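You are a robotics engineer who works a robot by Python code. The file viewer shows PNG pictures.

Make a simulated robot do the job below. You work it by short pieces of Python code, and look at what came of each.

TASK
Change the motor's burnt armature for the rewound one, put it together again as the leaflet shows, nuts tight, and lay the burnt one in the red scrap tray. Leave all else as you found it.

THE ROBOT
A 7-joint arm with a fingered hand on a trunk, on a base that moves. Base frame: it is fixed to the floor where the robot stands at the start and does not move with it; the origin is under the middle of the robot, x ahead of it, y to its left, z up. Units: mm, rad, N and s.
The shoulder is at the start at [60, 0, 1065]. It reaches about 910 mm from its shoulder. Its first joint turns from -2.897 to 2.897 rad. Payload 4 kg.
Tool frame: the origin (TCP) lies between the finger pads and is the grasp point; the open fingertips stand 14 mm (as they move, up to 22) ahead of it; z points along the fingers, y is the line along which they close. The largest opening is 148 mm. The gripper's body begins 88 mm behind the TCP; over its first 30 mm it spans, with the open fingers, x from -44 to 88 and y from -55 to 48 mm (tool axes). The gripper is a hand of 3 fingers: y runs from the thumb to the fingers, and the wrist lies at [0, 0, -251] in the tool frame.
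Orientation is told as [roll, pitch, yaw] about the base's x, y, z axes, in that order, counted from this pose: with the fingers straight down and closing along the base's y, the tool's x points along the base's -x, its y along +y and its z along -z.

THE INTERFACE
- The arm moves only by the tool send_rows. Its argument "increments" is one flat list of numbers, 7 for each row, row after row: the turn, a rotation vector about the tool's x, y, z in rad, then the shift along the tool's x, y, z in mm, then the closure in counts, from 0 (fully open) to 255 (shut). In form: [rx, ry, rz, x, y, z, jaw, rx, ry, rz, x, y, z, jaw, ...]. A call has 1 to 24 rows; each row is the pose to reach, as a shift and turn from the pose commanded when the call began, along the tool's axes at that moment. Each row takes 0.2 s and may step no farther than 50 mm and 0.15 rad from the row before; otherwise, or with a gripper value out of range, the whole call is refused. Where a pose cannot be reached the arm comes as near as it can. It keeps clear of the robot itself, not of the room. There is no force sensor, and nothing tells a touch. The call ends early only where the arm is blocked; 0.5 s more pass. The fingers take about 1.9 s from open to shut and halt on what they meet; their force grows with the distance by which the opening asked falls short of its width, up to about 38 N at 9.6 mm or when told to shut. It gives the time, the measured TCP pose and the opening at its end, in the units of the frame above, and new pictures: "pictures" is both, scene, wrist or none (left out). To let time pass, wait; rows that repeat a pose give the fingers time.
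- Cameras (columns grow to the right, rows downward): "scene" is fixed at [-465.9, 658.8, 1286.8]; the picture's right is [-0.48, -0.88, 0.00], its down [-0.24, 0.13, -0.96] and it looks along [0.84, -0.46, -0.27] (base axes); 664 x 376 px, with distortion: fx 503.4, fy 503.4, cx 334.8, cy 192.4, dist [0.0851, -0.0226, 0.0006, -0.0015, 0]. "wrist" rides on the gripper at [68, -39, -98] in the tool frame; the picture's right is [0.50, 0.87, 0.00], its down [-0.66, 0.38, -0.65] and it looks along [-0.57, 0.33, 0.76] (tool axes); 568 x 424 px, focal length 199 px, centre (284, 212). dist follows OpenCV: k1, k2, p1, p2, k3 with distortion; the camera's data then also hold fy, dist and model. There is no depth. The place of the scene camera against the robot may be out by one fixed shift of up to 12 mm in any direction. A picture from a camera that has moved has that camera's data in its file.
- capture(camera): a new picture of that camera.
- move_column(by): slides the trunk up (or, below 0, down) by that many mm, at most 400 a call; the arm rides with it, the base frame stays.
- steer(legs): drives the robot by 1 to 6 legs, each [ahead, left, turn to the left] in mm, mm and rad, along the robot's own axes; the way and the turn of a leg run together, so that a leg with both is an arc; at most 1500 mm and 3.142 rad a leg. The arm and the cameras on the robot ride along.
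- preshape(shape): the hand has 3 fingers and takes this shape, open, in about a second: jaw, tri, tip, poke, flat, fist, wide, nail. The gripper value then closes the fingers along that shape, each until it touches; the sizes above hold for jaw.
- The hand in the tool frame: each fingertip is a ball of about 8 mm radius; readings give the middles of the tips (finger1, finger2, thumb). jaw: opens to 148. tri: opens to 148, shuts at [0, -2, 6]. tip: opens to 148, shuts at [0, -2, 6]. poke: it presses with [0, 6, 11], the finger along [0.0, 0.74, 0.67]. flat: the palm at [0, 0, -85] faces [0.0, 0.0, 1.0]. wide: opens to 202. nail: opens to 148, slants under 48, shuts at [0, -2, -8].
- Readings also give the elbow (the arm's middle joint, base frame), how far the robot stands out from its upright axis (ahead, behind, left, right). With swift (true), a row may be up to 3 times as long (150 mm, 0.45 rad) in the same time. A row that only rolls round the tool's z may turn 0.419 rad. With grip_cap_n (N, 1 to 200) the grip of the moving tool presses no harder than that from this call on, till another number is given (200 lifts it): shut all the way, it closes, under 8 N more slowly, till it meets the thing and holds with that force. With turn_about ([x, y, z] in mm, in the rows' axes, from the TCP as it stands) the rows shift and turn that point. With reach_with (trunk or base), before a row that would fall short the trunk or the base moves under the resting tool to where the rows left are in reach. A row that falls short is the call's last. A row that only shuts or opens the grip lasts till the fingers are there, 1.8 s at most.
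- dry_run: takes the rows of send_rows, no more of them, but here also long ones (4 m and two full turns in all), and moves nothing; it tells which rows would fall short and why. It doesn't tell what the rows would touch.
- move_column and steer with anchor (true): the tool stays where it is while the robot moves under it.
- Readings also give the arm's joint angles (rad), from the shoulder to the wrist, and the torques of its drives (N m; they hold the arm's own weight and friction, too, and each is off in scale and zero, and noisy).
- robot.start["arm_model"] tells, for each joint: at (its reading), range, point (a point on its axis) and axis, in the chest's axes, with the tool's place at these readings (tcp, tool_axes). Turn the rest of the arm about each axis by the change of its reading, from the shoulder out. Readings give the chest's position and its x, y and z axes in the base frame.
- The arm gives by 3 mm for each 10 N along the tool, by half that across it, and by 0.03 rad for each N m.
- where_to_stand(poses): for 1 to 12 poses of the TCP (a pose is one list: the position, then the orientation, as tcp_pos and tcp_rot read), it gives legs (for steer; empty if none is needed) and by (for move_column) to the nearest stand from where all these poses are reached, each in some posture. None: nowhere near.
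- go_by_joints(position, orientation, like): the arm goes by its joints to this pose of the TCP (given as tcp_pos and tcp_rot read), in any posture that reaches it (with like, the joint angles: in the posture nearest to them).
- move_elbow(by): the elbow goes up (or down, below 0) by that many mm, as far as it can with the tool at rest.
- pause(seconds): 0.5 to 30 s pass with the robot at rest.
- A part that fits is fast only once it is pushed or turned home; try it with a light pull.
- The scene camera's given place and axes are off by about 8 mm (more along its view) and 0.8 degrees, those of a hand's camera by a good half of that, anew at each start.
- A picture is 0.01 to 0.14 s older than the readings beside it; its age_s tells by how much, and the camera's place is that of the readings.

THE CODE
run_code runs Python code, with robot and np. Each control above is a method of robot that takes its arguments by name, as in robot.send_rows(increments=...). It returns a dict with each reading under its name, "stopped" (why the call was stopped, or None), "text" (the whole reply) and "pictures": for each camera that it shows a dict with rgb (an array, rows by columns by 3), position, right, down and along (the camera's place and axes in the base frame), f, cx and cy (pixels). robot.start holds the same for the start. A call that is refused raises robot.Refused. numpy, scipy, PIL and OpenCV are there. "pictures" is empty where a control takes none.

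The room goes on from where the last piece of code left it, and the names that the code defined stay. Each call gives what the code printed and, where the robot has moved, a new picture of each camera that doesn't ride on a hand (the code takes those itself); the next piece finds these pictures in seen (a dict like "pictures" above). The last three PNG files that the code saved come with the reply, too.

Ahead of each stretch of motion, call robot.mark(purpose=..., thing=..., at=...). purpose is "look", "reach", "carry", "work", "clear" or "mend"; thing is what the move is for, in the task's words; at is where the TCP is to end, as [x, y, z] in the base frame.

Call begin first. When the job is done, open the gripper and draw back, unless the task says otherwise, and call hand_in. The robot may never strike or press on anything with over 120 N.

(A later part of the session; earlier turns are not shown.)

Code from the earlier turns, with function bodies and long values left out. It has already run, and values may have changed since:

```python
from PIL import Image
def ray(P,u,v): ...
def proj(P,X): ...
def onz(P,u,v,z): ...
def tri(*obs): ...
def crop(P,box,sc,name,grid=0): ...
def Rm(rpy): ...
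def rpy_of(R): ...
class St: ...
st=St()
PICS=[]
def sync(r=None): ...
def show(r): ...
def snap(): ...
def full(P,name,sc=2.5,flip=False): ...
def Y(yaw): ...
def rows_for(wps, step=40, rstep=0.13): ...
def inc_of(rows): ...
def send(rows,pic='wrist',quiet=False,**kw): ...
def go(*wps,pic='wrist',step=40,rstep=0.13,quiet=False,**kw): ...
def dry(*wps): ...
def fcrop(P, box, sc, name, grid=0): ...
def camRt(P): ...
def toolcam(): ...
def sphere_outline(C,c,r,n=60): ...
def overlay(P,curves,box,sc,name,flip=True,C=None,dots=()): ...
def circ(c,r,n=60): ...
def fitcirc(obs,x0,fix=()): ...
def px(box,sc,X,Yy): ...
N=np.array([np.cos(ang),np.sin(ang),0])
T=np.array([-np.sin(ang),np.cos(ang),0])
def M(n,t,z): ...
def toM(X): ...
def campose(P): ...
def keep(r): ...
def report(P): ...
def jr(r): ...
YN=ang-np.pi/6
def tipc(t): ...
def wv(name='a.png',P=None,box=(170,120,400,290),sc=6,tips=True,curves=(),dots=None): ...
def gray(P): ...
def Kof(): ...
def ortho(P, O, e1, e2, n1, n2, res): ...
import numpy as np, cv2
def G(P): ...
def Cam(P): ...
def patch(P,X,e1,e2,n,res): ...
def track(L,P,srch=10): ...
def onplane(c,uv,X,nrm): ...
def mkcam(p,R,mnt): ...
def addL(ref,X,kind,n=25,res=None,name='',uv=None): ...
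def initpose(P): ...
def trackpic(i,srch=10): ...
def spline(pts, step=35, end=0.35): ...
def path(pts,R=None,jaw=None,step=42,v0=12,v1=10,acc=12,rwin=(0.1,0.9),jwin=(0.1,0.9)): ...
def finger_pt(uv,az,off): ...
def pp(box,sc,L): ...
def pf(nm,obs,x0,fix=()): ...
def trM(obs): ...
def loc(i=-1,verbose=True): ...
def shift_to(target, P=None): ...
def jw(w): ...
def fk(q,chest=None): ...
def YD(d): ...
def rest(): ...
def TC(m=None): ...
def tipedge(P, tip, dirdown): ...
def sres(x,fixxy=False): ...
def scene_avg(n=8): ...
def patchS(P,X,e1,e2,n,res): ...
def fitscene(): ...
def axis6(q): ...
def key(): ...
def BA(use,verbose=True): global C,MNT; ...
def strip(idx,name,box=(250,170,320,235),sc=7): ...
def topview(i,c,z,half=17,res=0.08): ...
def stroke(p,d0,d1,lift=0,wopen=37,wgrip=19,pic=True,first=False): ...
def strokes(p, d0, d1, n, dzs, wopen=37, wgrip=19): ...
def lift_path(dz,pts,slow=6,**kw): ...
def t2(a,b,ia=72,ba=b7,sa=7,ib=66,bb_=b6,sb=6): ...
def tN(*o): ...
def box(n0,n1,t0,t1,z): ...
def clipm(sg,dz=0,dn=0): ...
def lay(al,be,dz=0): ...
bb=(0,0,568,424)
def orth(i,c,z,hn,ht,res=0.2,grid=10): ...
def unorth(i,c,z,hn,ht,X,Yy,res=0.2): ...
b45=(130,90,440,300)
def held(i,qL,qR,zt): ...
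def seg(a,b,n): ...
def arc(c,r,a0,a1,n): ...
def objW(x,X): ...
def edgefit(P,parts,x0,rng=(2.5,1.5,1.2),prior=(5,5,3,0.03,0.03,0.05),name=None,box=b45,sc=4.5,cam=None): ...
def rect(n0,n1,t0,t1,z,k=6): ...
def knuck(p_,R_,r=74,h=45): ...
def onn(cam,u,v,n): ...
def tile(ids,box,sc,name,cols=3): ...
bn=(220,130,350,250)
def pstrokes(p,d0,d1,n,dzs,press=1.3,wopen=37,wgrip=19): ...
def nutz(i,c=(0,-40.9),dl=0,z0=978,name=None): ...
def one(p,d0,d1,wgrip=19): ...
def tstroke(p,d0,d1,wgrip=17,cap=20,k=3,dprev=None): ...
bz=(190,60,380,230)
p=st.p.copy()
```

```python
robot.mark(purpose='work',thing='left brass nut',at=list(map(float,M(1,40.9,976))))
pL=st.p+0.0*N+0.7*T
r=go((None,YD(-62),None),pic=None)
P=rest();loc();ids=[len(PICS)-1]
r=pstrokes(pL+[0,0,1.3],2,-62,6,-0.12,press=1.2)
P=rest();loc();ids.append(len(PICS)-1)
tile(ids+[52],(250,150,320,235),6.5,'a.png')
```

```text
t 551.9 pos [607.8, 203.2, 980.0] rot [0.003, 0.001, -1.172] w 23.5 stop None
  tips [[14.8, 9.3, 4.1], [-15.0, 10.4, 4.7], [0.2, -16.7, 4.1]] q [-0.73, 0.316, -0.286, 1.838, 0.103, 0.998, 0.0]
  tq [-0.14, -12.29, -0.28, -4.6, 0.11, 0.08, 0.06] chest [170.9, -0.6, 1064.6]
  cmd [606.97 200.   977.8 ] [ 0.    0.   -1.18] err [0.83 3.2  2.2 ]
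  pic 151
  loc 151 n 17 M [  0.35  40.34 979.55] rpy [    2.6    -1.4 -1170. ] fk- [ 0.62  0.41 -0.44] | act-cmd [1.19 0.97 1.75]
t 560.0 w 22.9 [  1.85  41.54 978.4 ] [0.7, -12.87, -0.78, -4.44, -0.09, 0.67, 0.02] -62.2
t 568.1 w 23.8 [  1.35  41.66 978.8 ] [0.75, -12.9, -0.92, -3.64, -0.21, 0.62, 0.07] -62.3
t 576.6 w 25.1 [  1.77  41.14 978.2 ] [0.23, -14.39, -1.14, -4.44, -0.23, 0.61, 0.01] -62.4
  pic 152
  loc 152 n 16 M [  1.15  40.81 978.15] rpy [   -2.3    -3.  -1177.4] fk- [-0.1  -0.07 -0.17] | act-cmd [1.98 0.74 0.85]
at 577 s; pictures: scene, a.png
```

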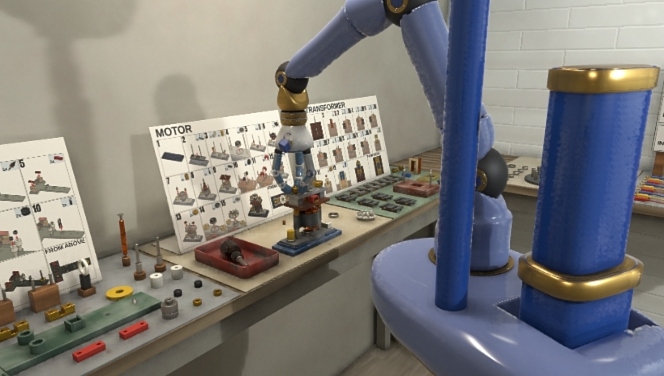

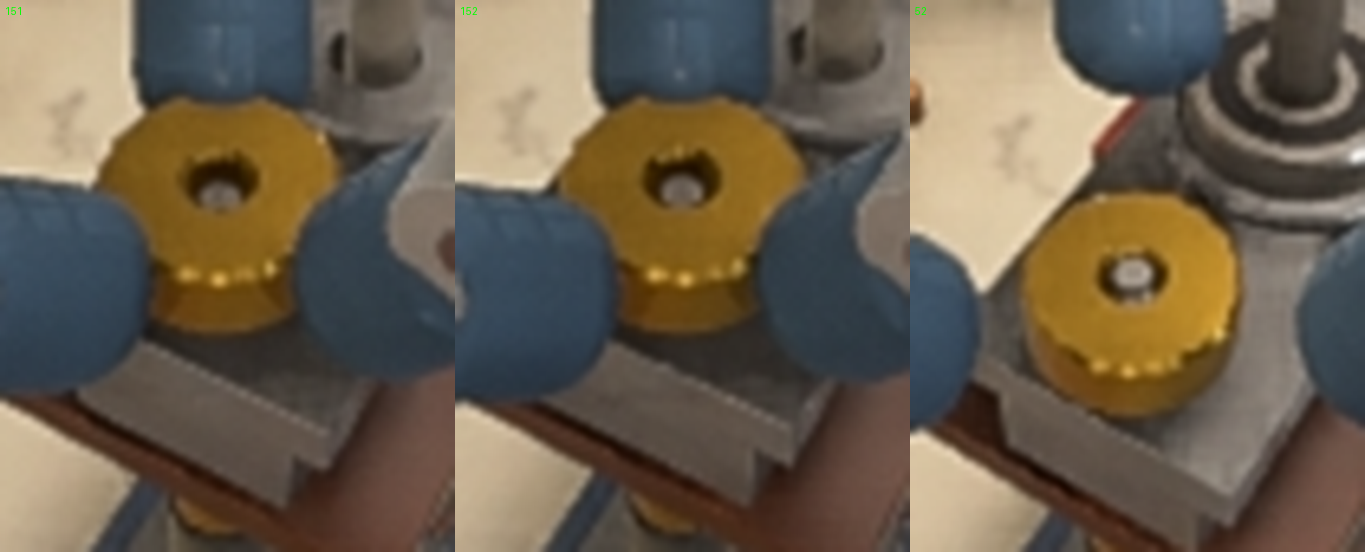

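```python
r=strokes(pL+[0,0,-0.3],2,-62,16,-0.155)
P=rest();loc()
tile([152,len(PICS)-1,52],(250,150,320,235),6.5,'a.png')
```

```text
t 584.4 w 22.8 [  1.71  40.51 977.8 ] [0.61, -14.54, -1.33, -4.75, -0.35, 0.54, 0.07]
t 592.8 w 24.1 [  2.19  40.62 977.8 ] [0.08, -14.29, -0.5, -4.95, -0.07, 0.62, -0.01]
t 600.9 w 24.5 [  0.74  40.08 976.4 ] [-0.29, -14.72, -0.48, -4.41, 0.04, 0.72, 0.0]
t 609.2 w 23.8 [  0.81  40.48 976.  ] [-0.11, -15.9, -0.25, -5.45, -0.02, 0.62, -0.03]
t 617.3 w 23.8 [  1.13  40.45 976.1 ] [0.63, -14.6, -0.87, -4.78, -0.29, 0.53, 0.06]
t 625.6 w 25.3 [  1.23  39.96 976.1 ] [0.43, -14.3, -0.94, -4.8, -0.3, 0.59, 0.01]
t 633.7 w 21.2 [  1.14  40.   976.2 ] [0.39, -13.27, -0.15, -4.94, 0.09, 0.01, -0.02]
t 642.1 w 23.4 [  2.59  42.2  974.8 ] [0.67, -14.89, -1.18, -4.8, -0.19, 0.41, 0.1]
  pic 153
  loc 153 n 16 M [  1.31  40.72 975.29] rpy [   -0.6    -1.1 -1178. ] fk- [0.48 0.51 0.7 ] | act-cmd [2.14 0.65 0.12]
at 642 s; pictures: scene, a.png
```

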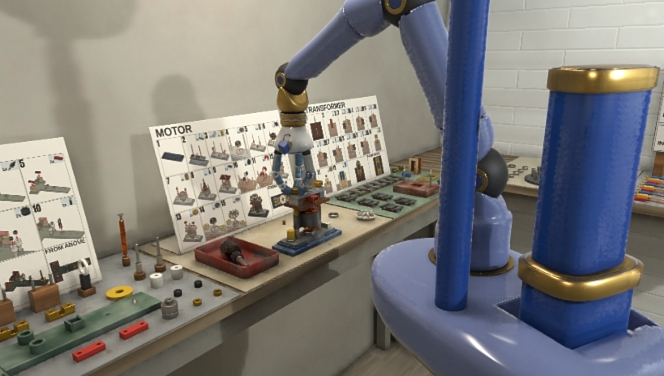

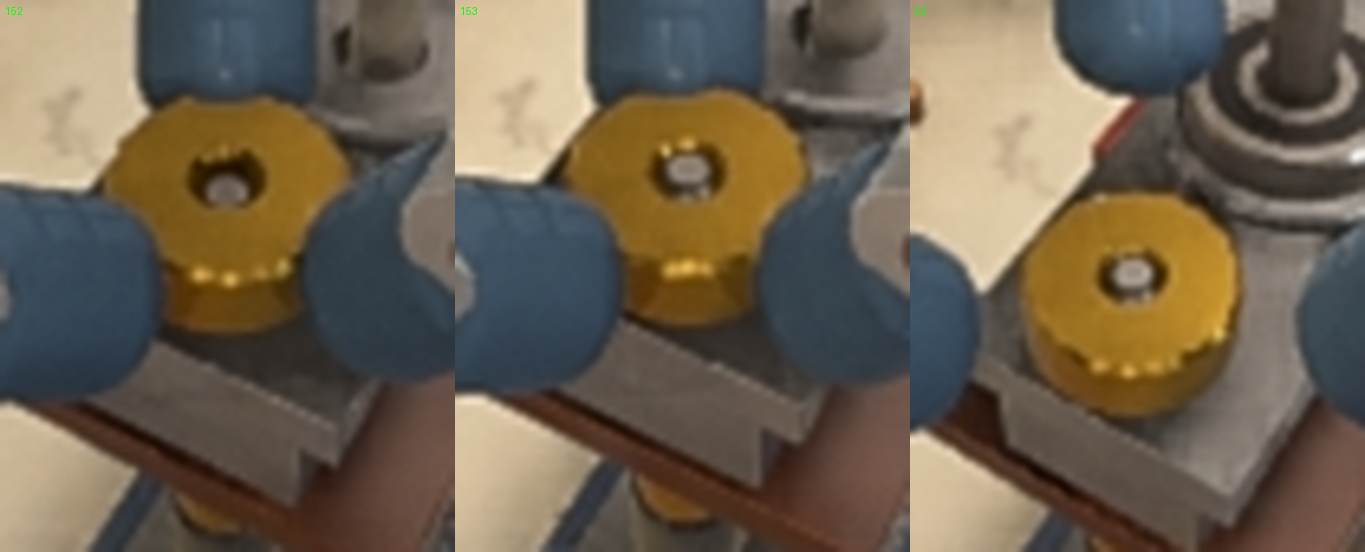

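```python
pT=pL+[0,0,-2.7]
robot.send_rows  # (cap is set in the first call below)
ids=[153]
for k in range(5):
    d0,d1=2,-62;dm=d0+(d1-d0)*0.92
    r=send(rows_for([(None,None,jw(37)),(pT,YD(dm),None),(None,YD(d0),None),(None,None,jw(17)),(None,None,None),(None,YD(d1),None)]),pic=None,quiet=True,grip_cap_n=20)
    print(r['clock'],round(np.degrees(r['tcp_rot'][2]-YN),2),toM(r['tcp_pos']),r['joint torques'],r['fingertips'])
    rest();ids.append(len(PICS)-1)
    if abs(r['joint torques'][6])>0.22 or r['joint torques'][1]>-11: break
tile(ids,(250,150,320,235),6.5,'a.png')
```

```text
646.4 -62.42 [  2.55  42.1  974.4 ] [0.32, -14.36, -0.92, -4.69, -0.18, 0.74, 0.1] [[14.6, 7.6, 4.5], [-15.1, 9.7, 4.5], [-0.4, -16.7, 5.0]]
  pic 154
650.7 -62.19 [  0.76  42.05 974.7 ] [0.67, -15.03, -0.58, -4.78, -0.18, 0.6, 0.13] [[14.9, 4.9, 3.9], [-14.2, 13.1, 3.0], [-0.1, -17.1, 4.1]]
  pic 155
654.8 -61.97 [  1.85  40.34 974.3 ] [0.22, -14.81, -0.28, -5.0, 0.19, 0.41, 0.13] [[15.6, 5.8, 5.1], [-14.4, 10.4, 4.8], [0.4, -17.3, 5.3]]
  pic 156
659.3 -61.62 [  0.96  41.52 976.  ] [-0.07, -15.46, 0.09, -5.42, 0.53, -0.08, 0.23] [[15.7, 6.3, 3.5], [-15.3, 8.4, 5.0], [-0.4, -15.5, 4.4]]
  pic 157
at 659 s; pictures: scene, a.png
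```

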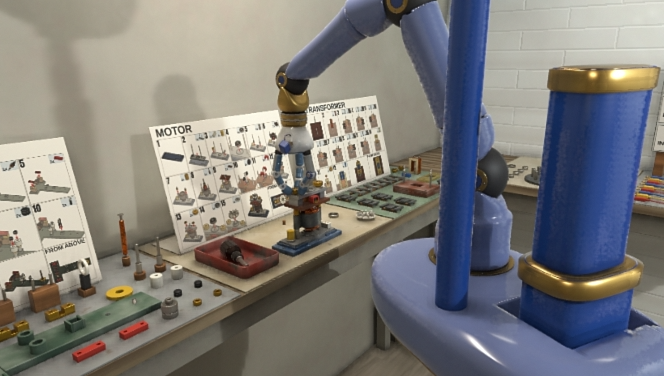

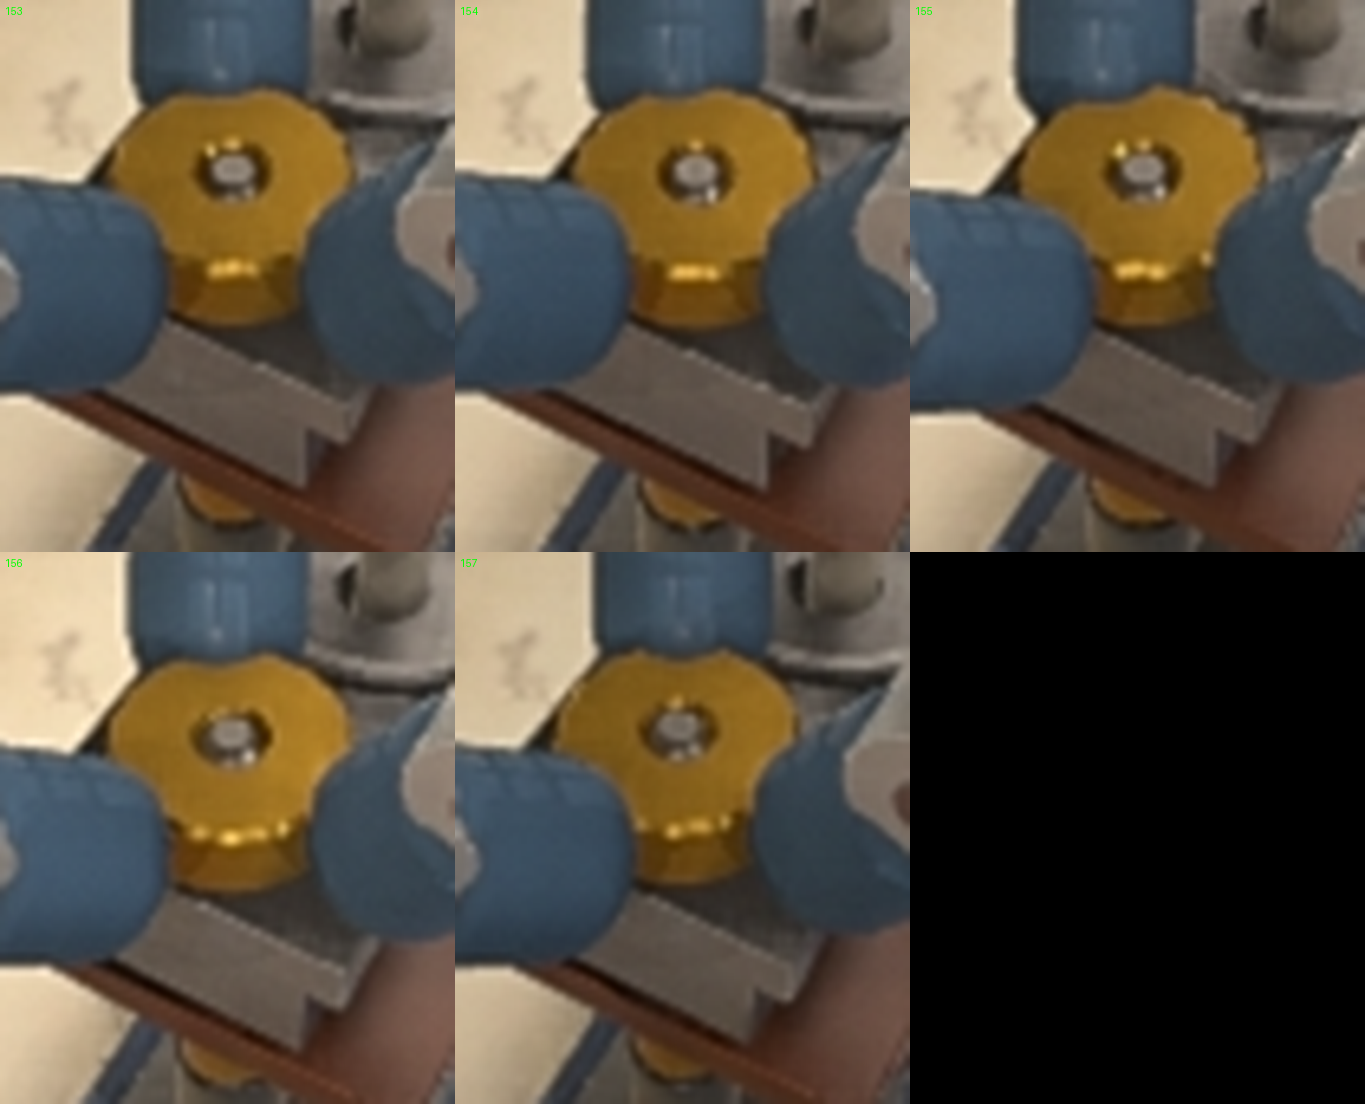

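```python
ids=[156,157]
d0,d1=2,-62;dm=d0+(d1-d0)*0.92
r=send(rows_for([(None,None,jw(37)),(pT,YD(dm),None),(None,YD(d0),None),(None,None,jw(17)),(None,None,None),(None,YD(d1),None)]),pic=None,quiet=True,grip_cap_n=20)
print(r['clock'],round(np.degrees(r['tcp_rot'][2]-YN),2),toM(r['tcp_pos']),r['joint torques'],r['fingertips'])
rest();ids.append(len(PICS)-1)
tile(ids,(255,170,315,230),7.7,'a.png')
```

```text
664.3 -61.51 [  0.81  41.91 974.2 ] [0.95, -15.54, -1.27, -5.46, -0.19, 0.25, 0.23] [[15.5, 3.7, 4.1], [-16.0, 11.6, 4.3], [0.2, -14.8, 4.3]]
  pic 158
at 664 s; pictures: scene, a.png
```

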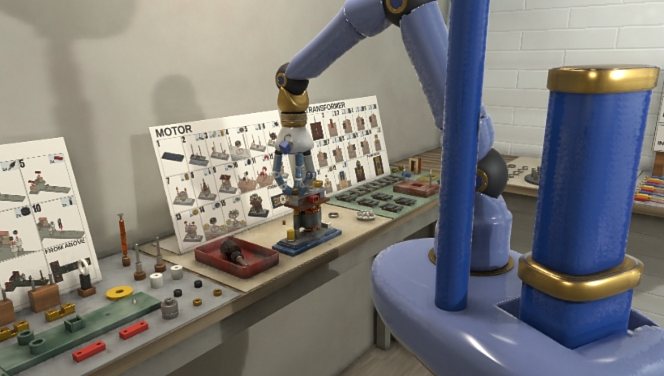

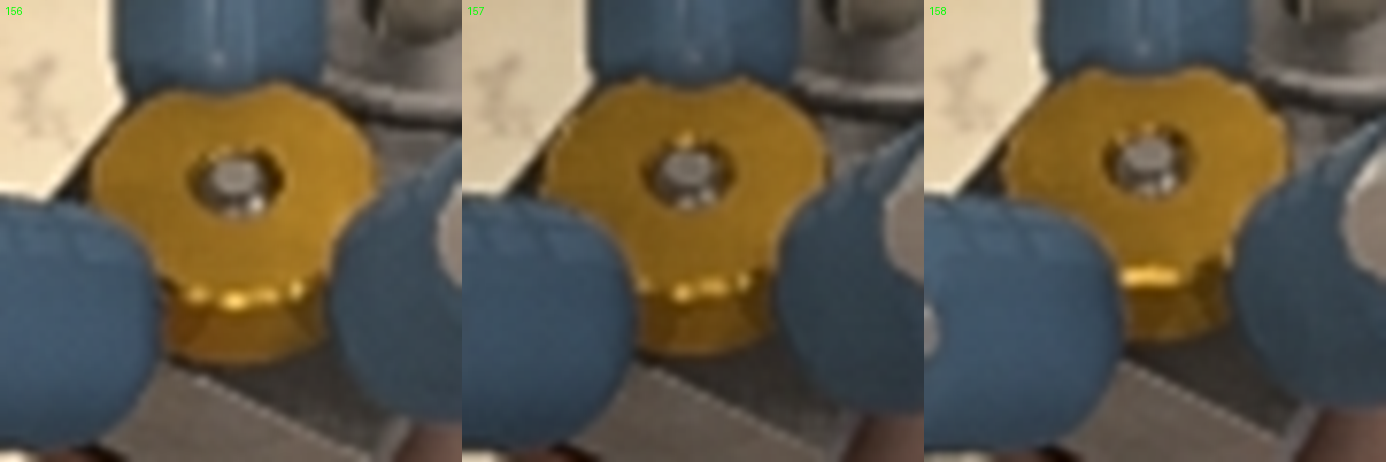

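```python
def wavg(n=30):
    return np.mean([robot.capture(camera='wrist')['pictures']['wrist']['rgb'].astype(float) for _ in range(n)],0)
def enh(A,box=(258,180,312,228),sc=14):
    g=A[box[1]:box[3],box[0]:box[2],:2].mean(2);m=np.median(g[14:34,14:40])
    return np.array(Image.fromarray(np.clip(128+(g-m)*9,0,255).astype(np.uint8)).resize((g.shape[1]*sc,g.shape[0]*sc),Image.BICUBIC).rotate(180))
A1=wavg()
Image.fromarray(np.hstack([enh(A1),enh(PICS[157]['rgb'].astype(float))])).save('a.png')
```

```text
at 664 s; pictures: a.png
```

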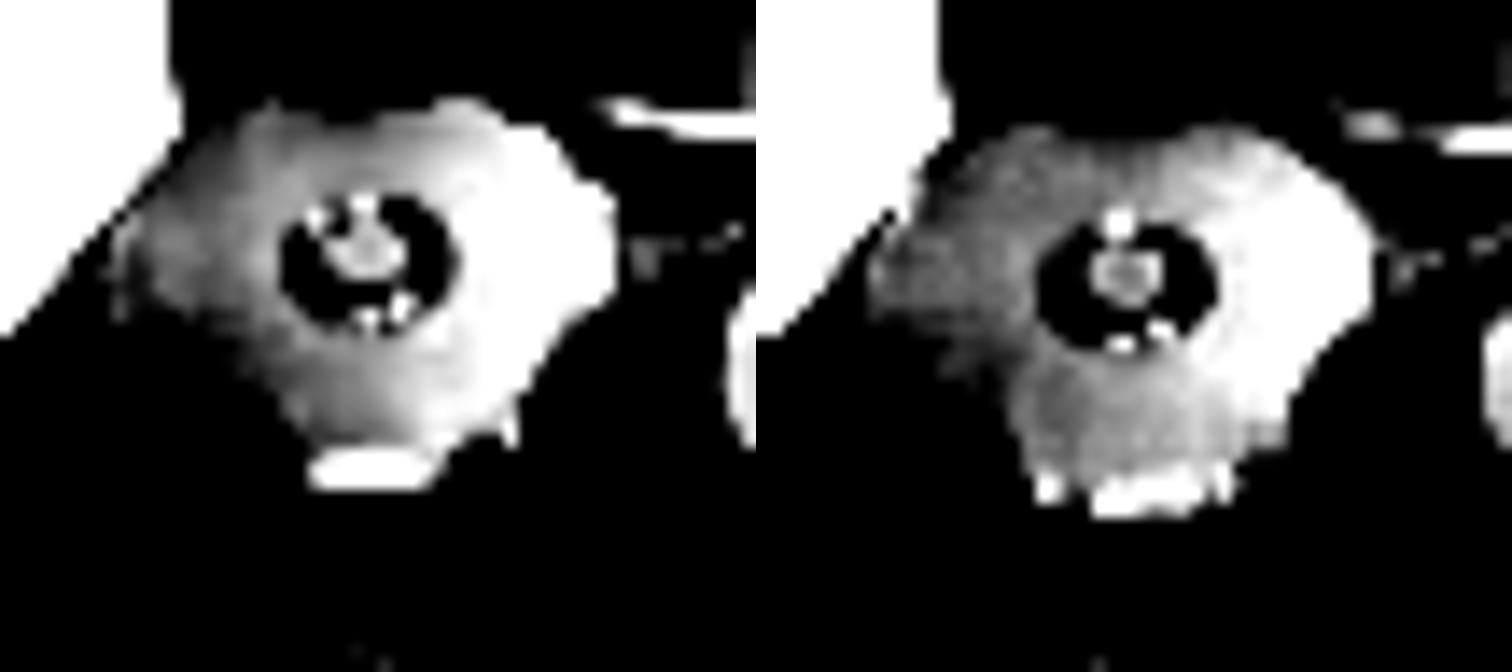

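```python
ids=[158]
r=send(rows_for([(None,None,jw(37)),(pT,YD(-57),None),(None,YD(0),None),(None,None,jw(14)),(None,None,None)]),pic=None,quiet=True,grip_cap_n=28)
print(r['joint torques'],r['fingertips'])
for d in (-20,-40,-60):
    r=send(rows_for([(None,YD(d),None)]),pic=None,quiet=True)
    print(' ',round(np.degrees(r['tcp_rot'][2]-YN),2),r['joint torques'],r['fingertips'])
    rest();ids.append(len(PICS)-1)
    if r['joint torques'][1]>-11 or abs(r['joint torques'][6])>0.36: break
tile(ids,(250,150,320,235),6.5,'a.png')
```

```text
[0.21, -14.63, -0.06, -5.08, -0.11, 0.29, 0.03] [[13.0, 7.4, 3.3], [-14.9, 9.4, 5.2], [-0.2, -17.1, 4.4]]
  -19.85 [0.01, -13.66, 0.23, -4.8, 0.36, 0.69, 0.12] [[15.3, 4.3, 3.9], [-13.0, 12.3, 4.0], [0.0, -15.8, 4.9]]
  pic 159
  -39.56 [1.3, -12.95, -1.42, -5.04, -0.37, -0.01, 0.22] [[14.0, -0.1, 2.1], [-12.1, 14.3, 6.1], [-0.7, -15.2, 2.9]]
  pic 160
  -59.5 [1.96, -8.34, -2.6, -1.03, -1.07, 1.12, 0.32] [[9.0, 6.0, 2.5], [-13.4, 10.9, 4.5], [0.6, -11.2, 0.4]]
  pic 161
at 670 s; pictures: scene, a.png
```

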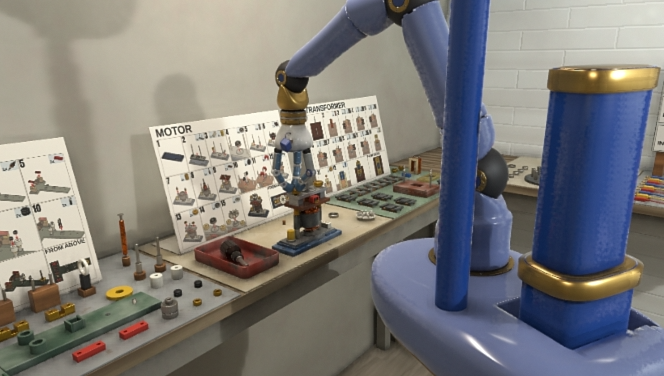

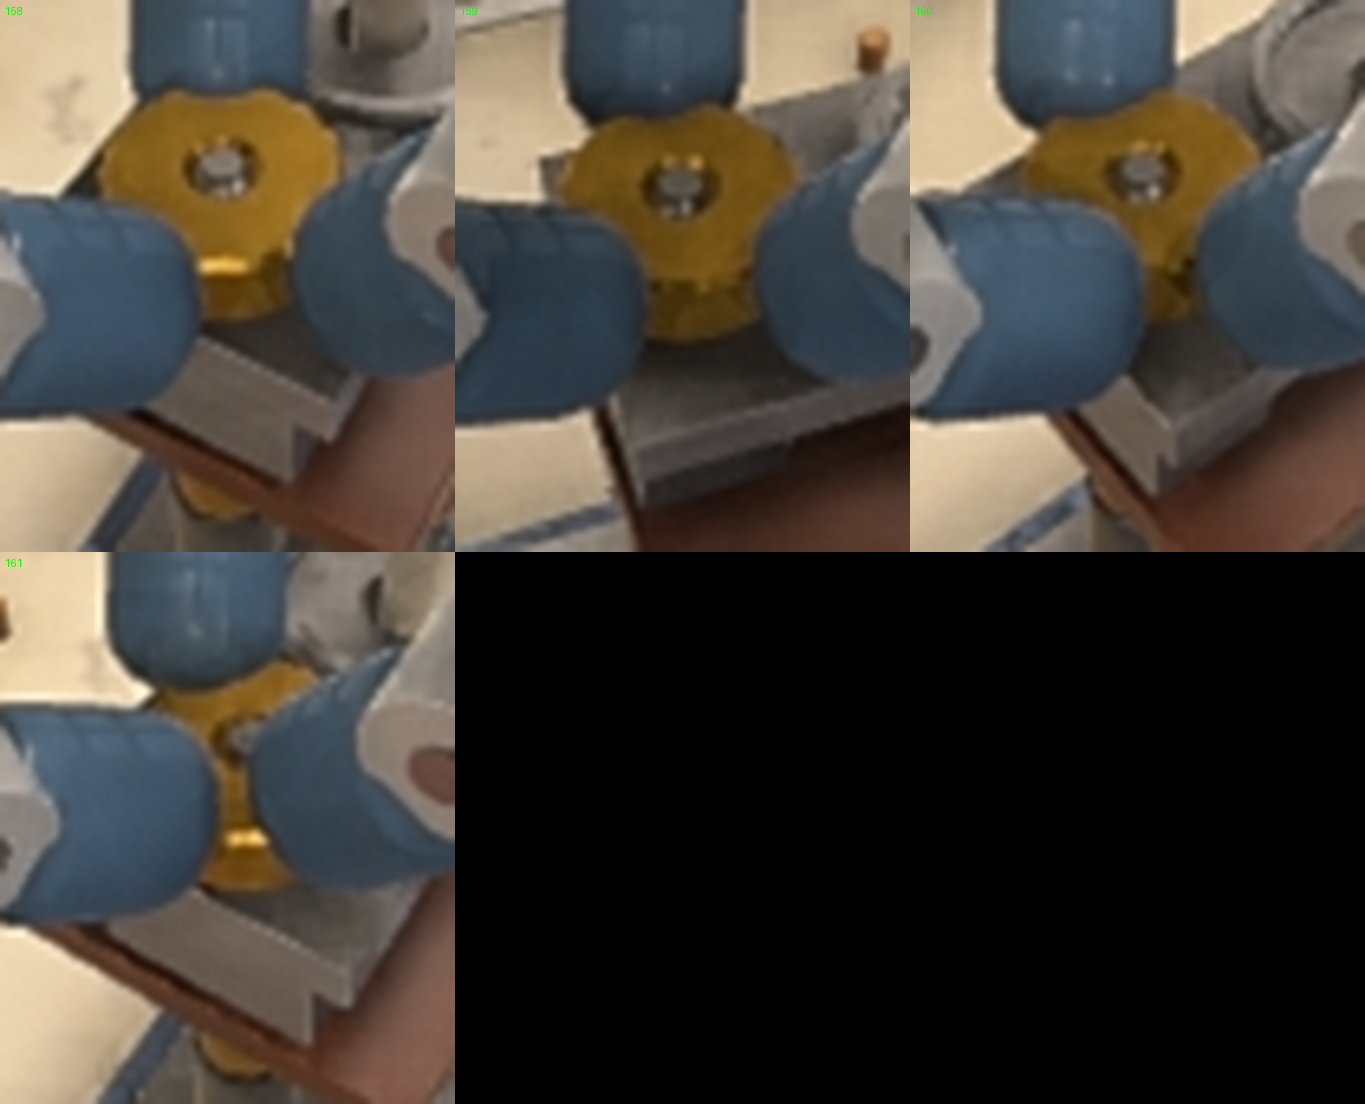

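```python
robot.mark(purpose='clear',thing='left brass nut',at=list(map(float,M(0,41,1015))))
r=send(rows_for([(pT+[0,0,3],None,jw(37)),(None,None,None),(shift_to(M(-0.5,41,993.6),PICS[153]),YD(-58),None,10)]),pic=None,grip_cap_n=15)
P=rest();loc()
tile([52,len(PICS)-1],(235,150,315,230),8.7,'a.png',cols=2)
wv('b.png',P=PICS[62],box=b45,sc=4.5);wv('c.png',P=PICS[65],box=b45,sc=4.5)
```

```text
t 671.5 pos [605.3, 203.6, 993.4] rot [-0.001, 0.004, -1.103] w 35.9 stop None
  tips [[23.1, 12.8, 6.2], [-24.0, 14.4, 5.6], [-0.2, -26.9, 5.8]] q [-0.695, 0.29, -0.241, 1.82, 0.082, 1.042, -0.047]
  tq [0.19, -12.64, -0.23, -4.88, 0.02, -0.03, -0.03] chest [170.8, 0.5, 1064.2]
  cmd [604.92 200.14 993.48] [ 0.   0.  -1.1] err [ 0.38  3.46 -0.08]
  pic 162
  loc 162 n 17 M [ -2.31  41.3  994.77] rpy [   -1.3     2.  -1103.9] fk- [ 0.58  0.75 -1.2 ] | act-cmd [0.34 0.95 1.29]
at 672 s; pictures: scene, a.png, b.png, c.png
```

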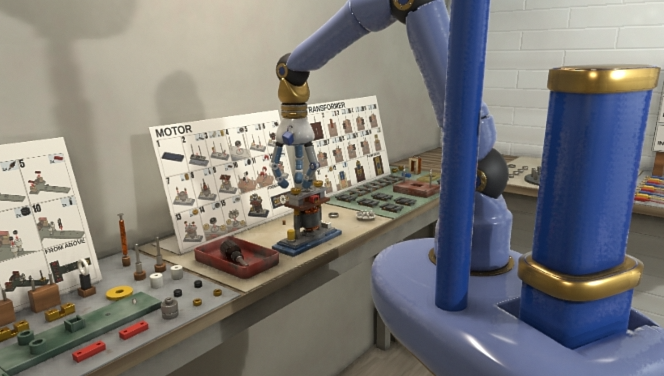

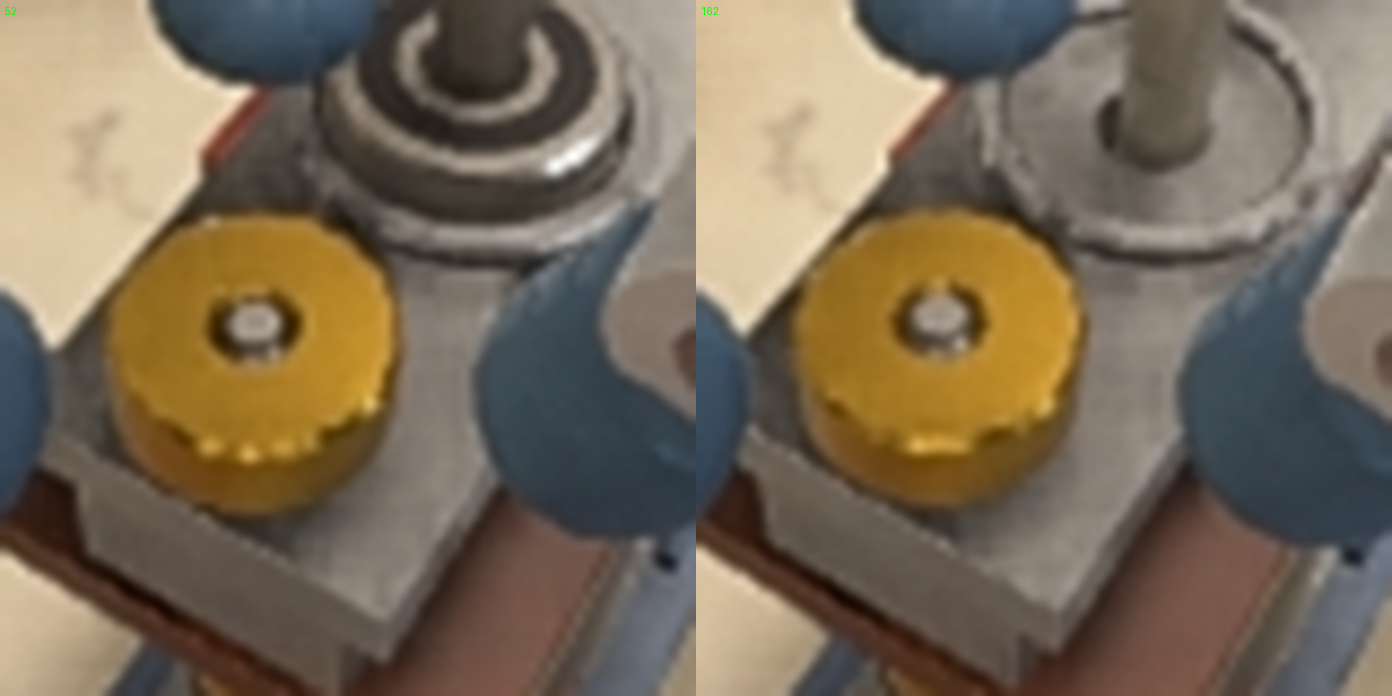

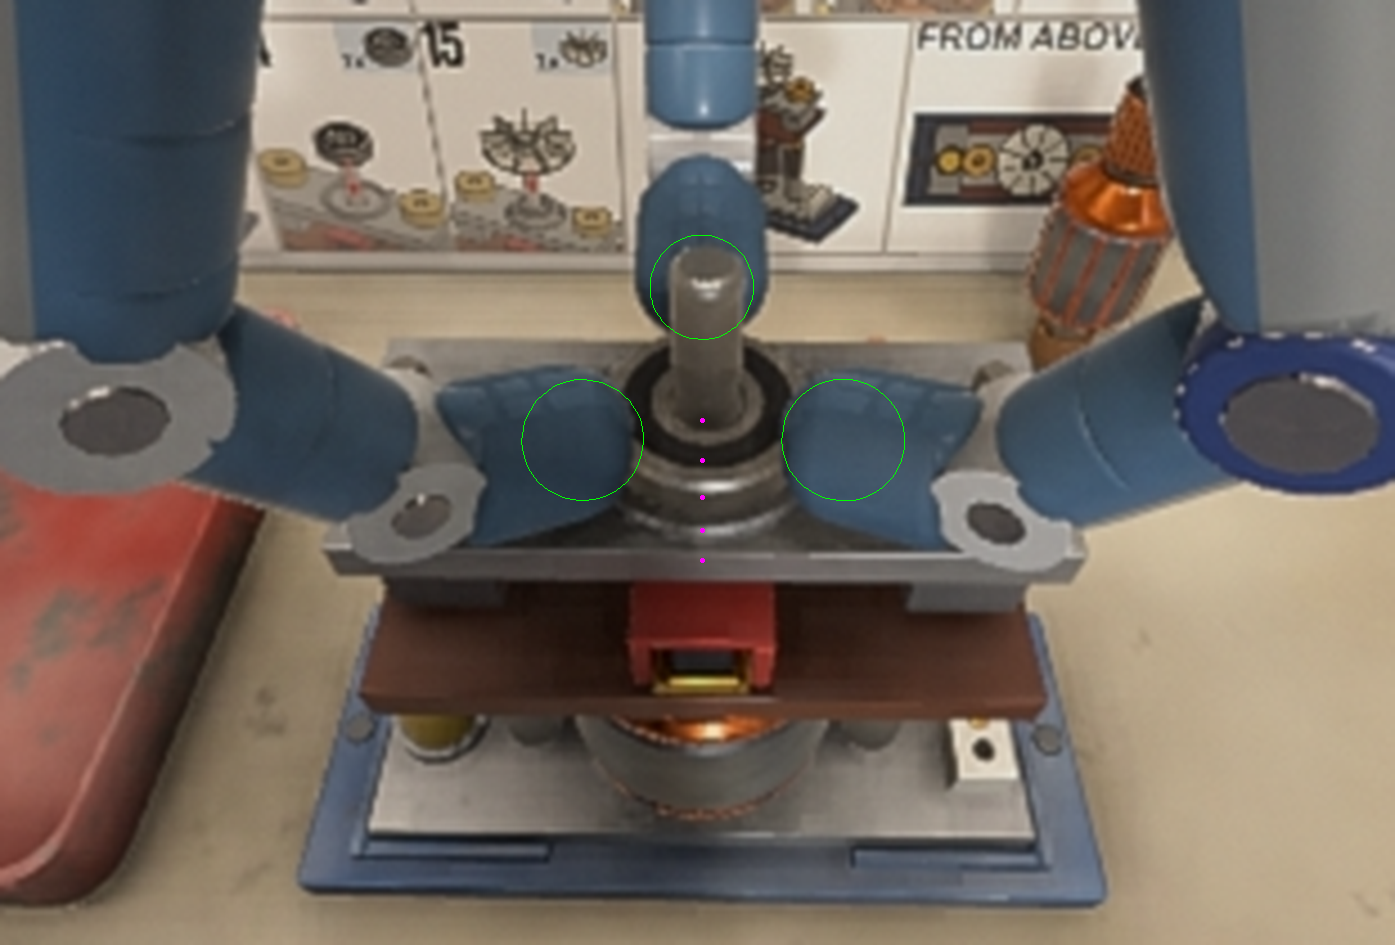

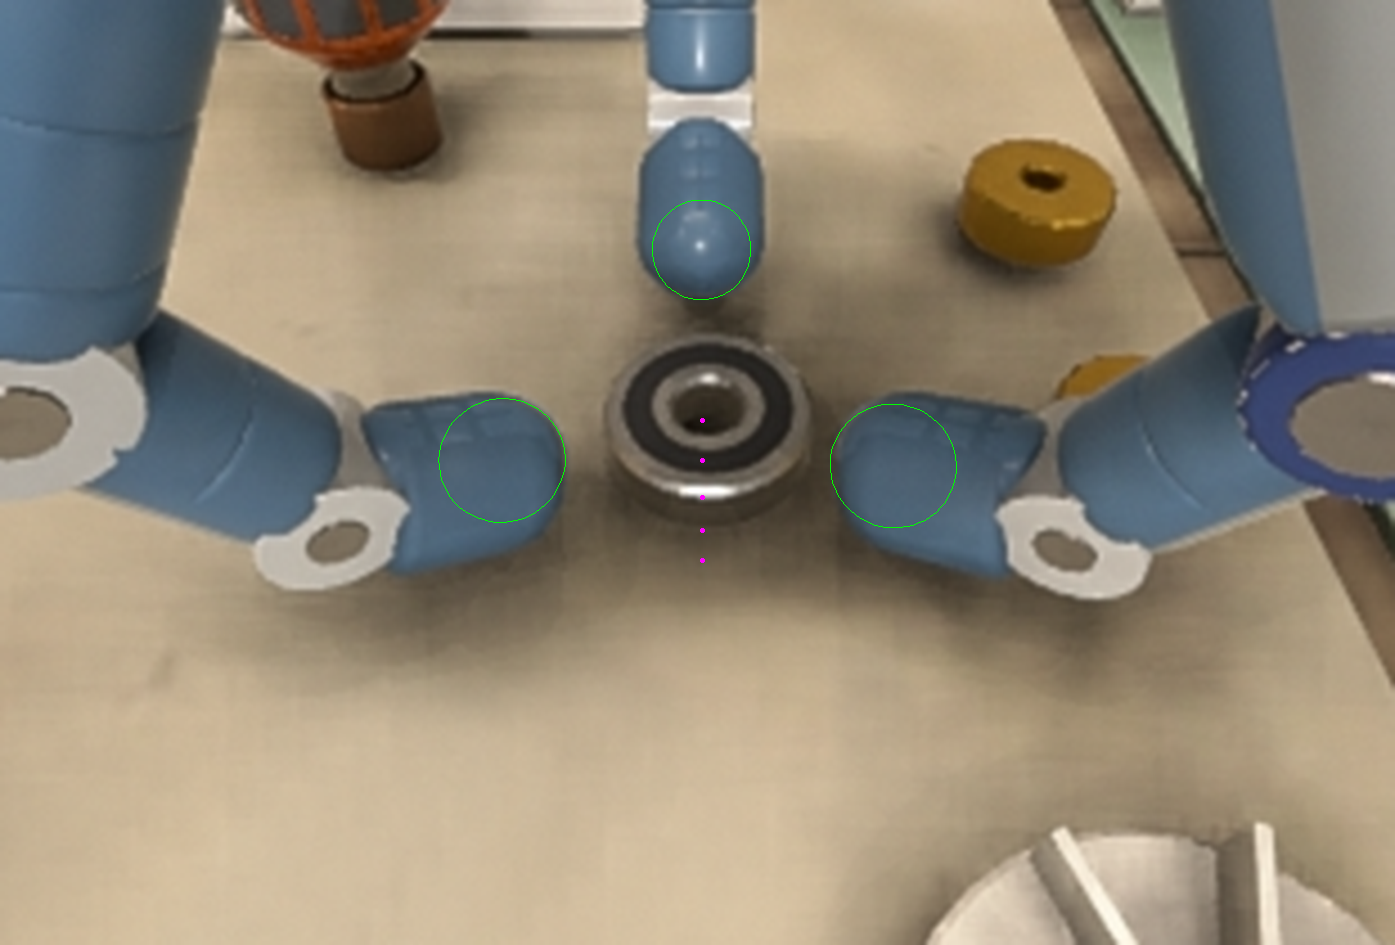

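```python
tg=M(70.5,-193,829)
robot.mark(purpose='reach',thing='top bearing',at=list(map(float,tg)))
r=go((st.p+[0,0,24]+4*N,YD(-52),None,24),pic=None,quiet=True)
r=robot.preshape(shape='nail');keep(r);st.jaw=0
off=M(0,0,0)-M(1.6,1.0,0.5)
rows=path([M(25,-30,1022),M(58,-135,985),M(70,-188,905)+off,M(70.5,-193,850)+off],R=YD(0),jaw=jw(43),step=45,v0=14,v1=8,acc=9,jwin=(0.0,0.7),rwin=(0,0.85))
print(len(rows))
r=send(rows,pic=None)
P=rest();loc();full(P,'a.png',2.5,True)
```

```text
11
t 676.0 pos [768.0, 19.5, 850.9] rot [0.002, -0.002, -0.096] w 40.3 stop None
  tips [[23.0, 13.7, -9.4], [-23.5, 12.9, -9.6], [0.1, -29.4, -7.0]] q [-0.12, 0.791, -0.127, 1.466, 0.115, 0.892, -1.515]
  tq [0.02, -19.48, -0.36, -5.01, -0.01, -0.03, 0.04] chest [170.7, 0.4, 1064.7]
  cmd [767.84  17.12 849.5 ] [ 0.    0.   -0.09] err [0.16 2.38 1.4 ]
  pic 163
  loc 163 n 1 M [  69.91 -191.17  850.66] rpy [  0.6  -0.7 -97.5] fk- [-0.1  -0.71 -0.85] | act-cmd [1.01 2.83 1.16]
at 676 s; pictures: scene, a.png
```

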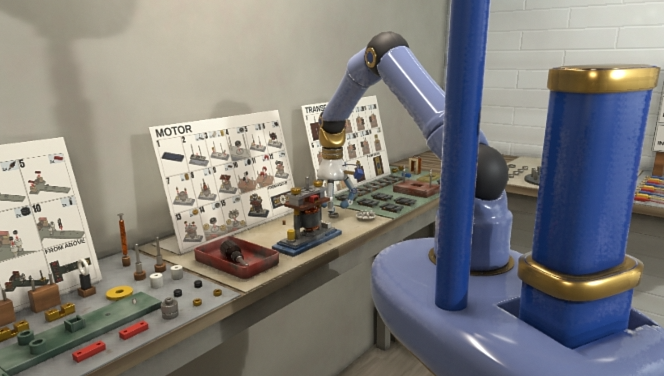

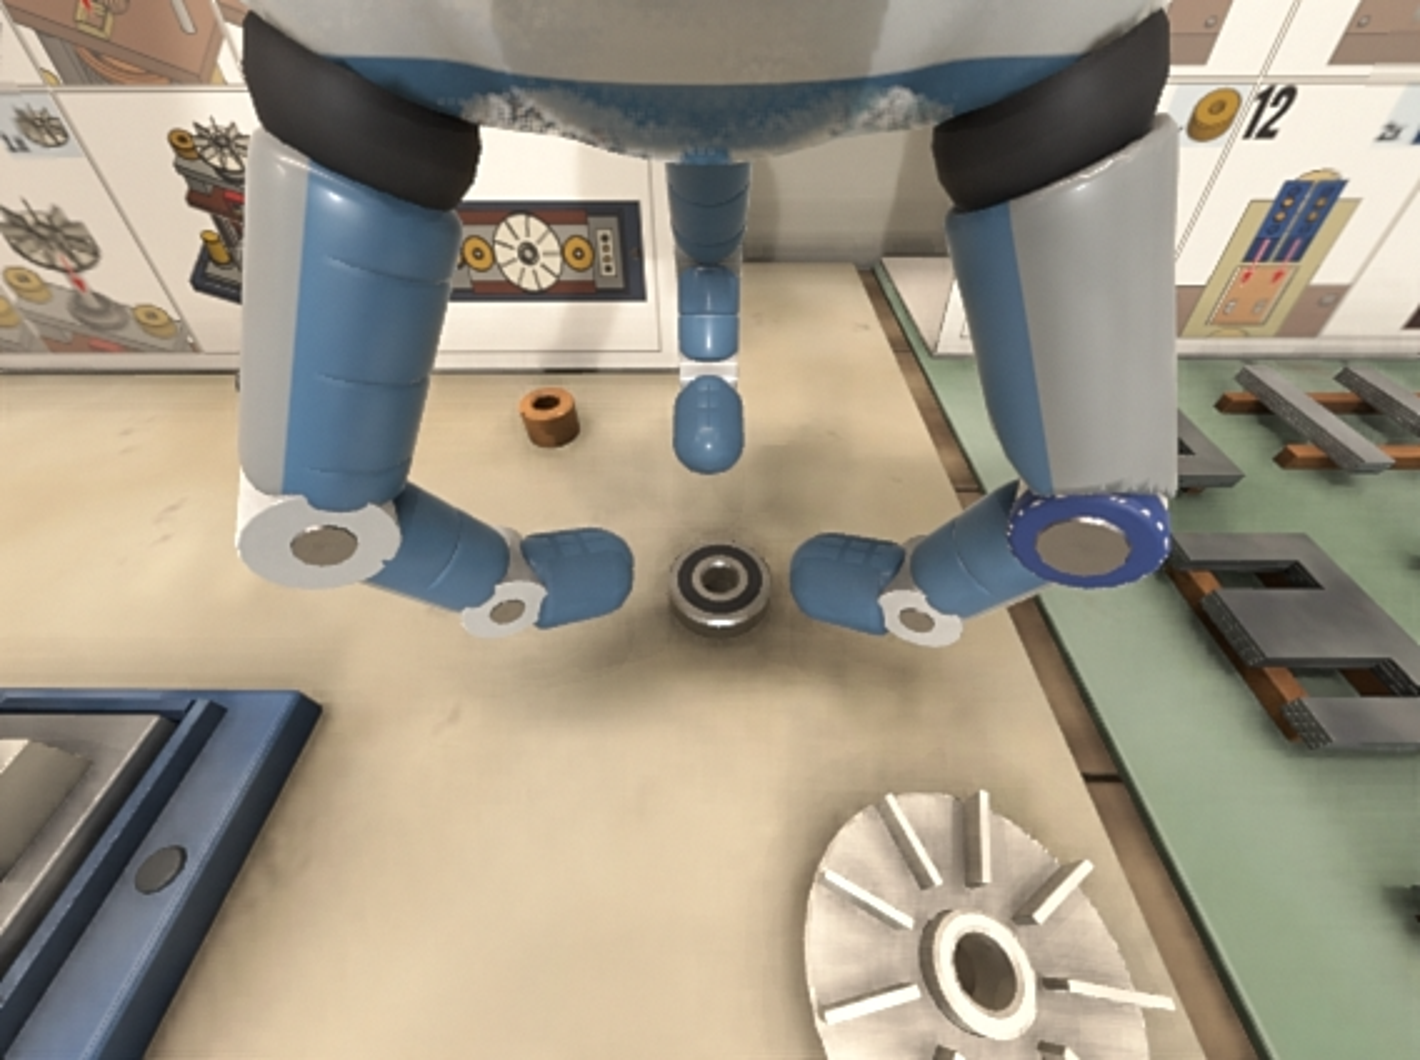

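```python
wv('b.png')
X=onz(PICS[-1]['cam'],*px(bb,2.5,719.5,577),835.3);print(toM(X))
p=shift_to([X[0],X[1],830.2])
r=go((p+[0,0,7],None,None,14),(p,None,jw(40),7),pic=None)
P=rest();loc();wv('a.png',box=bn,sc=7,tips=False)
```

```text
[  70.   -193.85  835.3 ]
t 676.9 pos [769.8, 16.6, 830.1] rot [0.002, -0.002, -0.098] w 39.1 stop None
  tips [[22.9, 13.4, -7.9], [-23.4, 12.5, -8.3], [-0.3, -28.0, -7.9]] q [-0.127, 0.833, -0.147, 1.463, 0.145, 0.855, -1.541]
  tq [0.07, -19.81, -0.44, -4.36, -0.06, -0.06, 0.06] chest [169.6, -0.0, 1065.8]
  cmd [769.04  14.73 829.04] [ 0.    0.   -0.09] err [0.76 1.87 1.06]
  pic 164
  loc 164 n 2 M [  70.29 -195.48  829.82] rpy [ -0.1  -0.9 -97.5] fk- [0.22 0.32 0.05] | act-cmd [1.3  1.2  0.78]
at 677 s; pictures: scene, b.png, a.png
```

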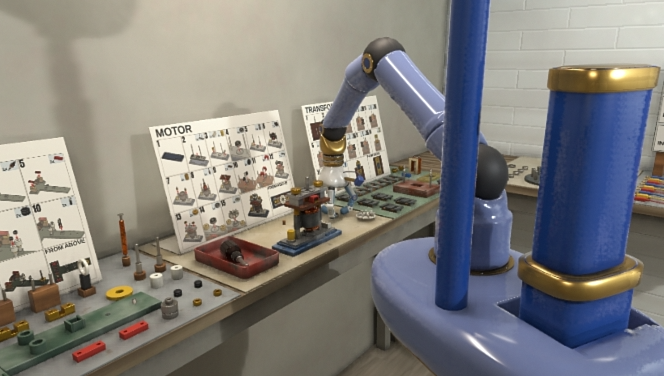

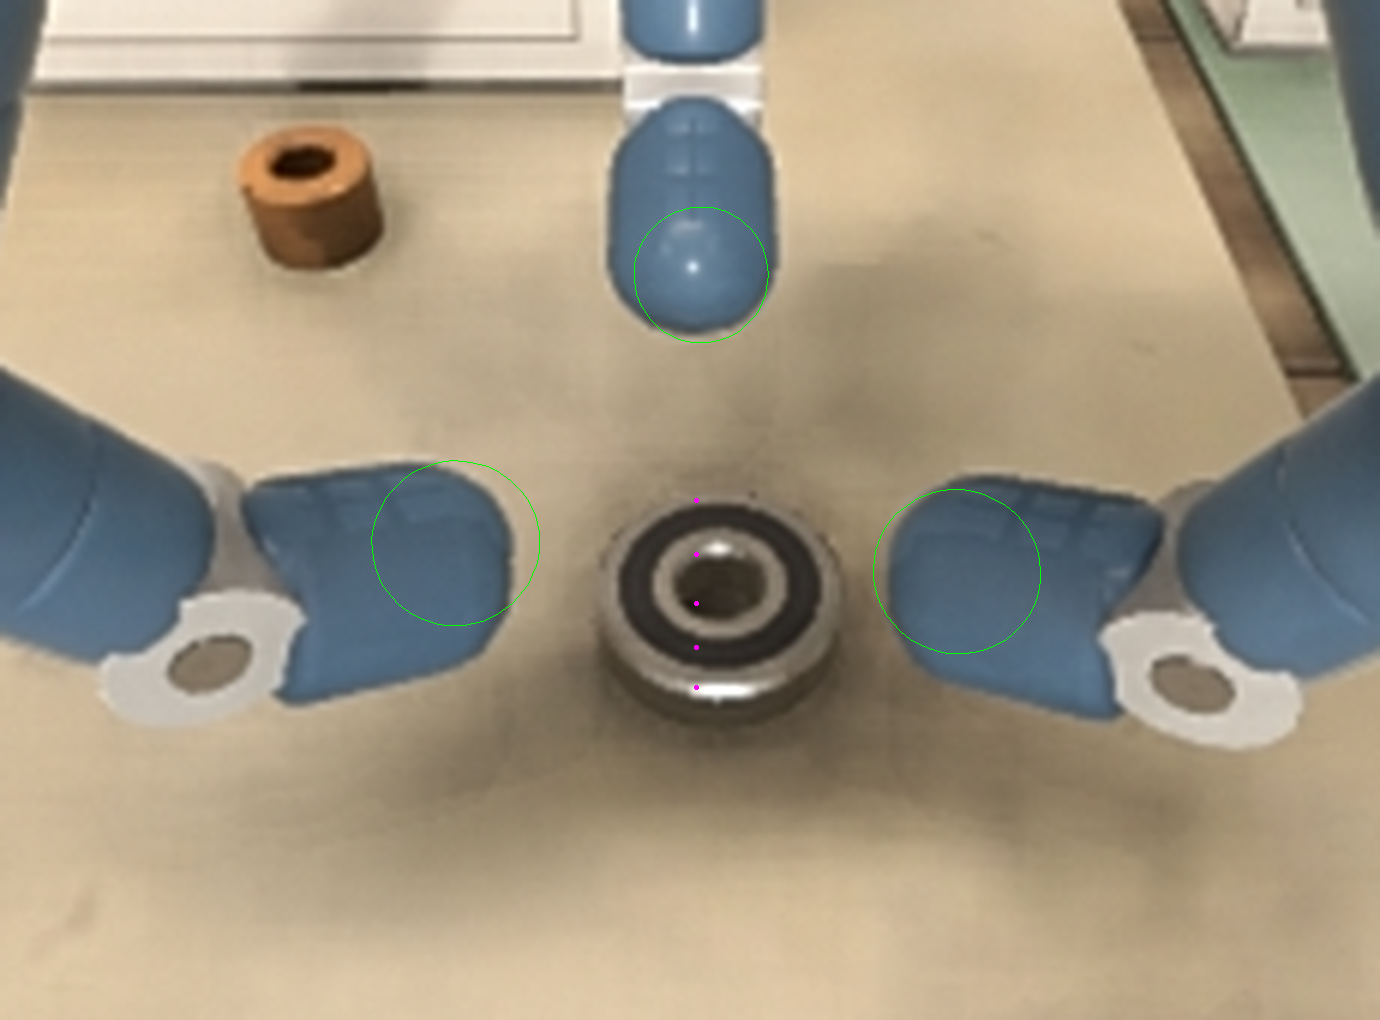

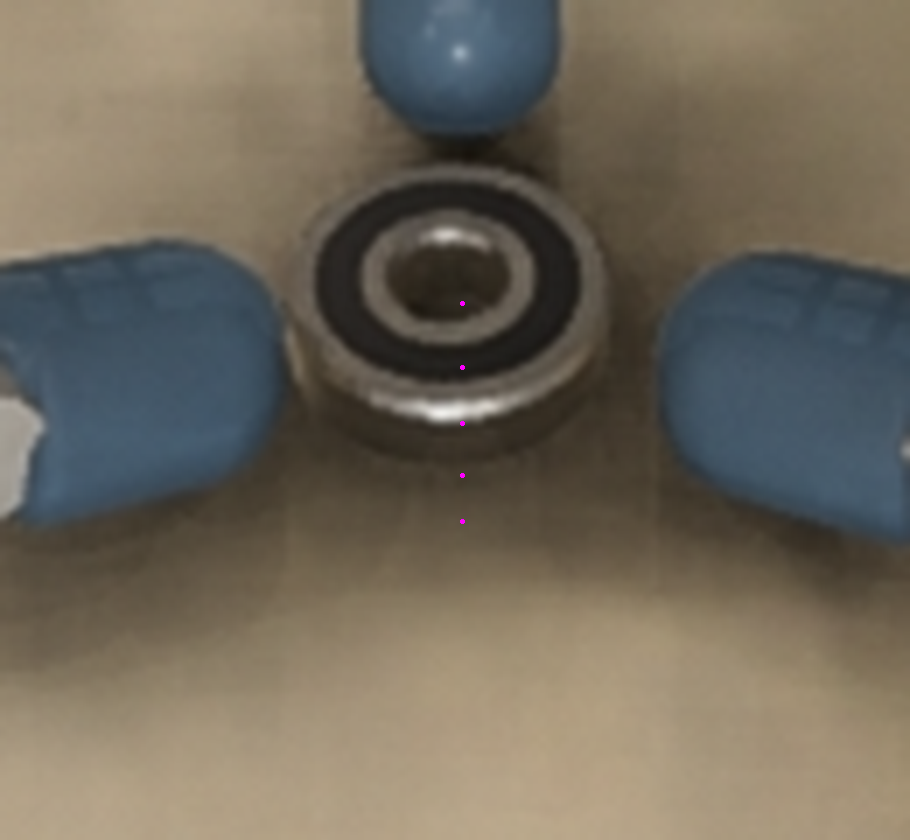

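```python
p=st.p+1.2*T+[0,0,-0.4]
r=go((p,None,jw(33)),(None,None,jw(20)),(None,None,None),(None,None,None),(None,None,None),pic=None,grip_cap_n=7)
P=rest();loc();wv('a.png',box=bn,sc=6,tips=False)
robot.mark(purpose='carry',thing='top bearing',at=list(map(float,M(0.5,0,969))))
r=go((p+[0,0,12],None,None,6),pic=None)
P=rest();loc();wv('b.png',box=bn,sc=6,tips=False)
```

```text
t 678.6 pos [768.9, 18.4, 830.0] rot [0.002, -0.003, -0.096] w 23.8 stop None
  tips [[18.2, 9.8, -7.9], [-16.5, 9.9, -8.5], [-0.1, -20.7, -7.8]] q [-0.131, 0.833, -0.147, 1.464, 0.143, 0.853, -1.538]
  tq [0.07, -18.91, -0.45, -4.28, 0.01, 0.06, 0.05] chest [169.5, 0.1, 1065.8]
  cmd [768.54  15.82 828.64] [ 0.    0.   -0.09] err [0.36 2.58 1.36]
  pic 165
  loc 165 n 2 M [  71.07 -194.49  828.99] rpy [ -1.5  -1.1 -97.2] fk- [0.13 0.89 0.61] | act-cmd [2.08 0.99 0.35]
t 679.4 pos [770.4, 17.3, 840.5] rot [0.002, -0.003, -0.098] w 23.8 stop None
  tips [[17.0, 10.2, -7.7], [-17.0, 8.6, -7.6], [-0.1, -20.7, -7.8]] q [-0.129, 0.815, -0.148, 1.457, 0.14, 0.876, -1.536]
  tq [0.19, -20.33, -0.55, -4.9, -0.01, 0.08, 0.04] chest [169.6, 0.1, 1065.8]
  cmd [768.54  15.82 840.64] [ 0.    0.   -0.09] err [ 1.86  1.48 -0.14]
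  pic 166
  loc 166 n 2 M [  71.73 -194.78  840.64] rpy [  0.6  -2.5 -97.8] fk- [ 0.33 -0.31  0.56] | act-cmd [ 2.74  0.7  -0.  ]
at 679 s; pictures: scene, a.png, b.png
```

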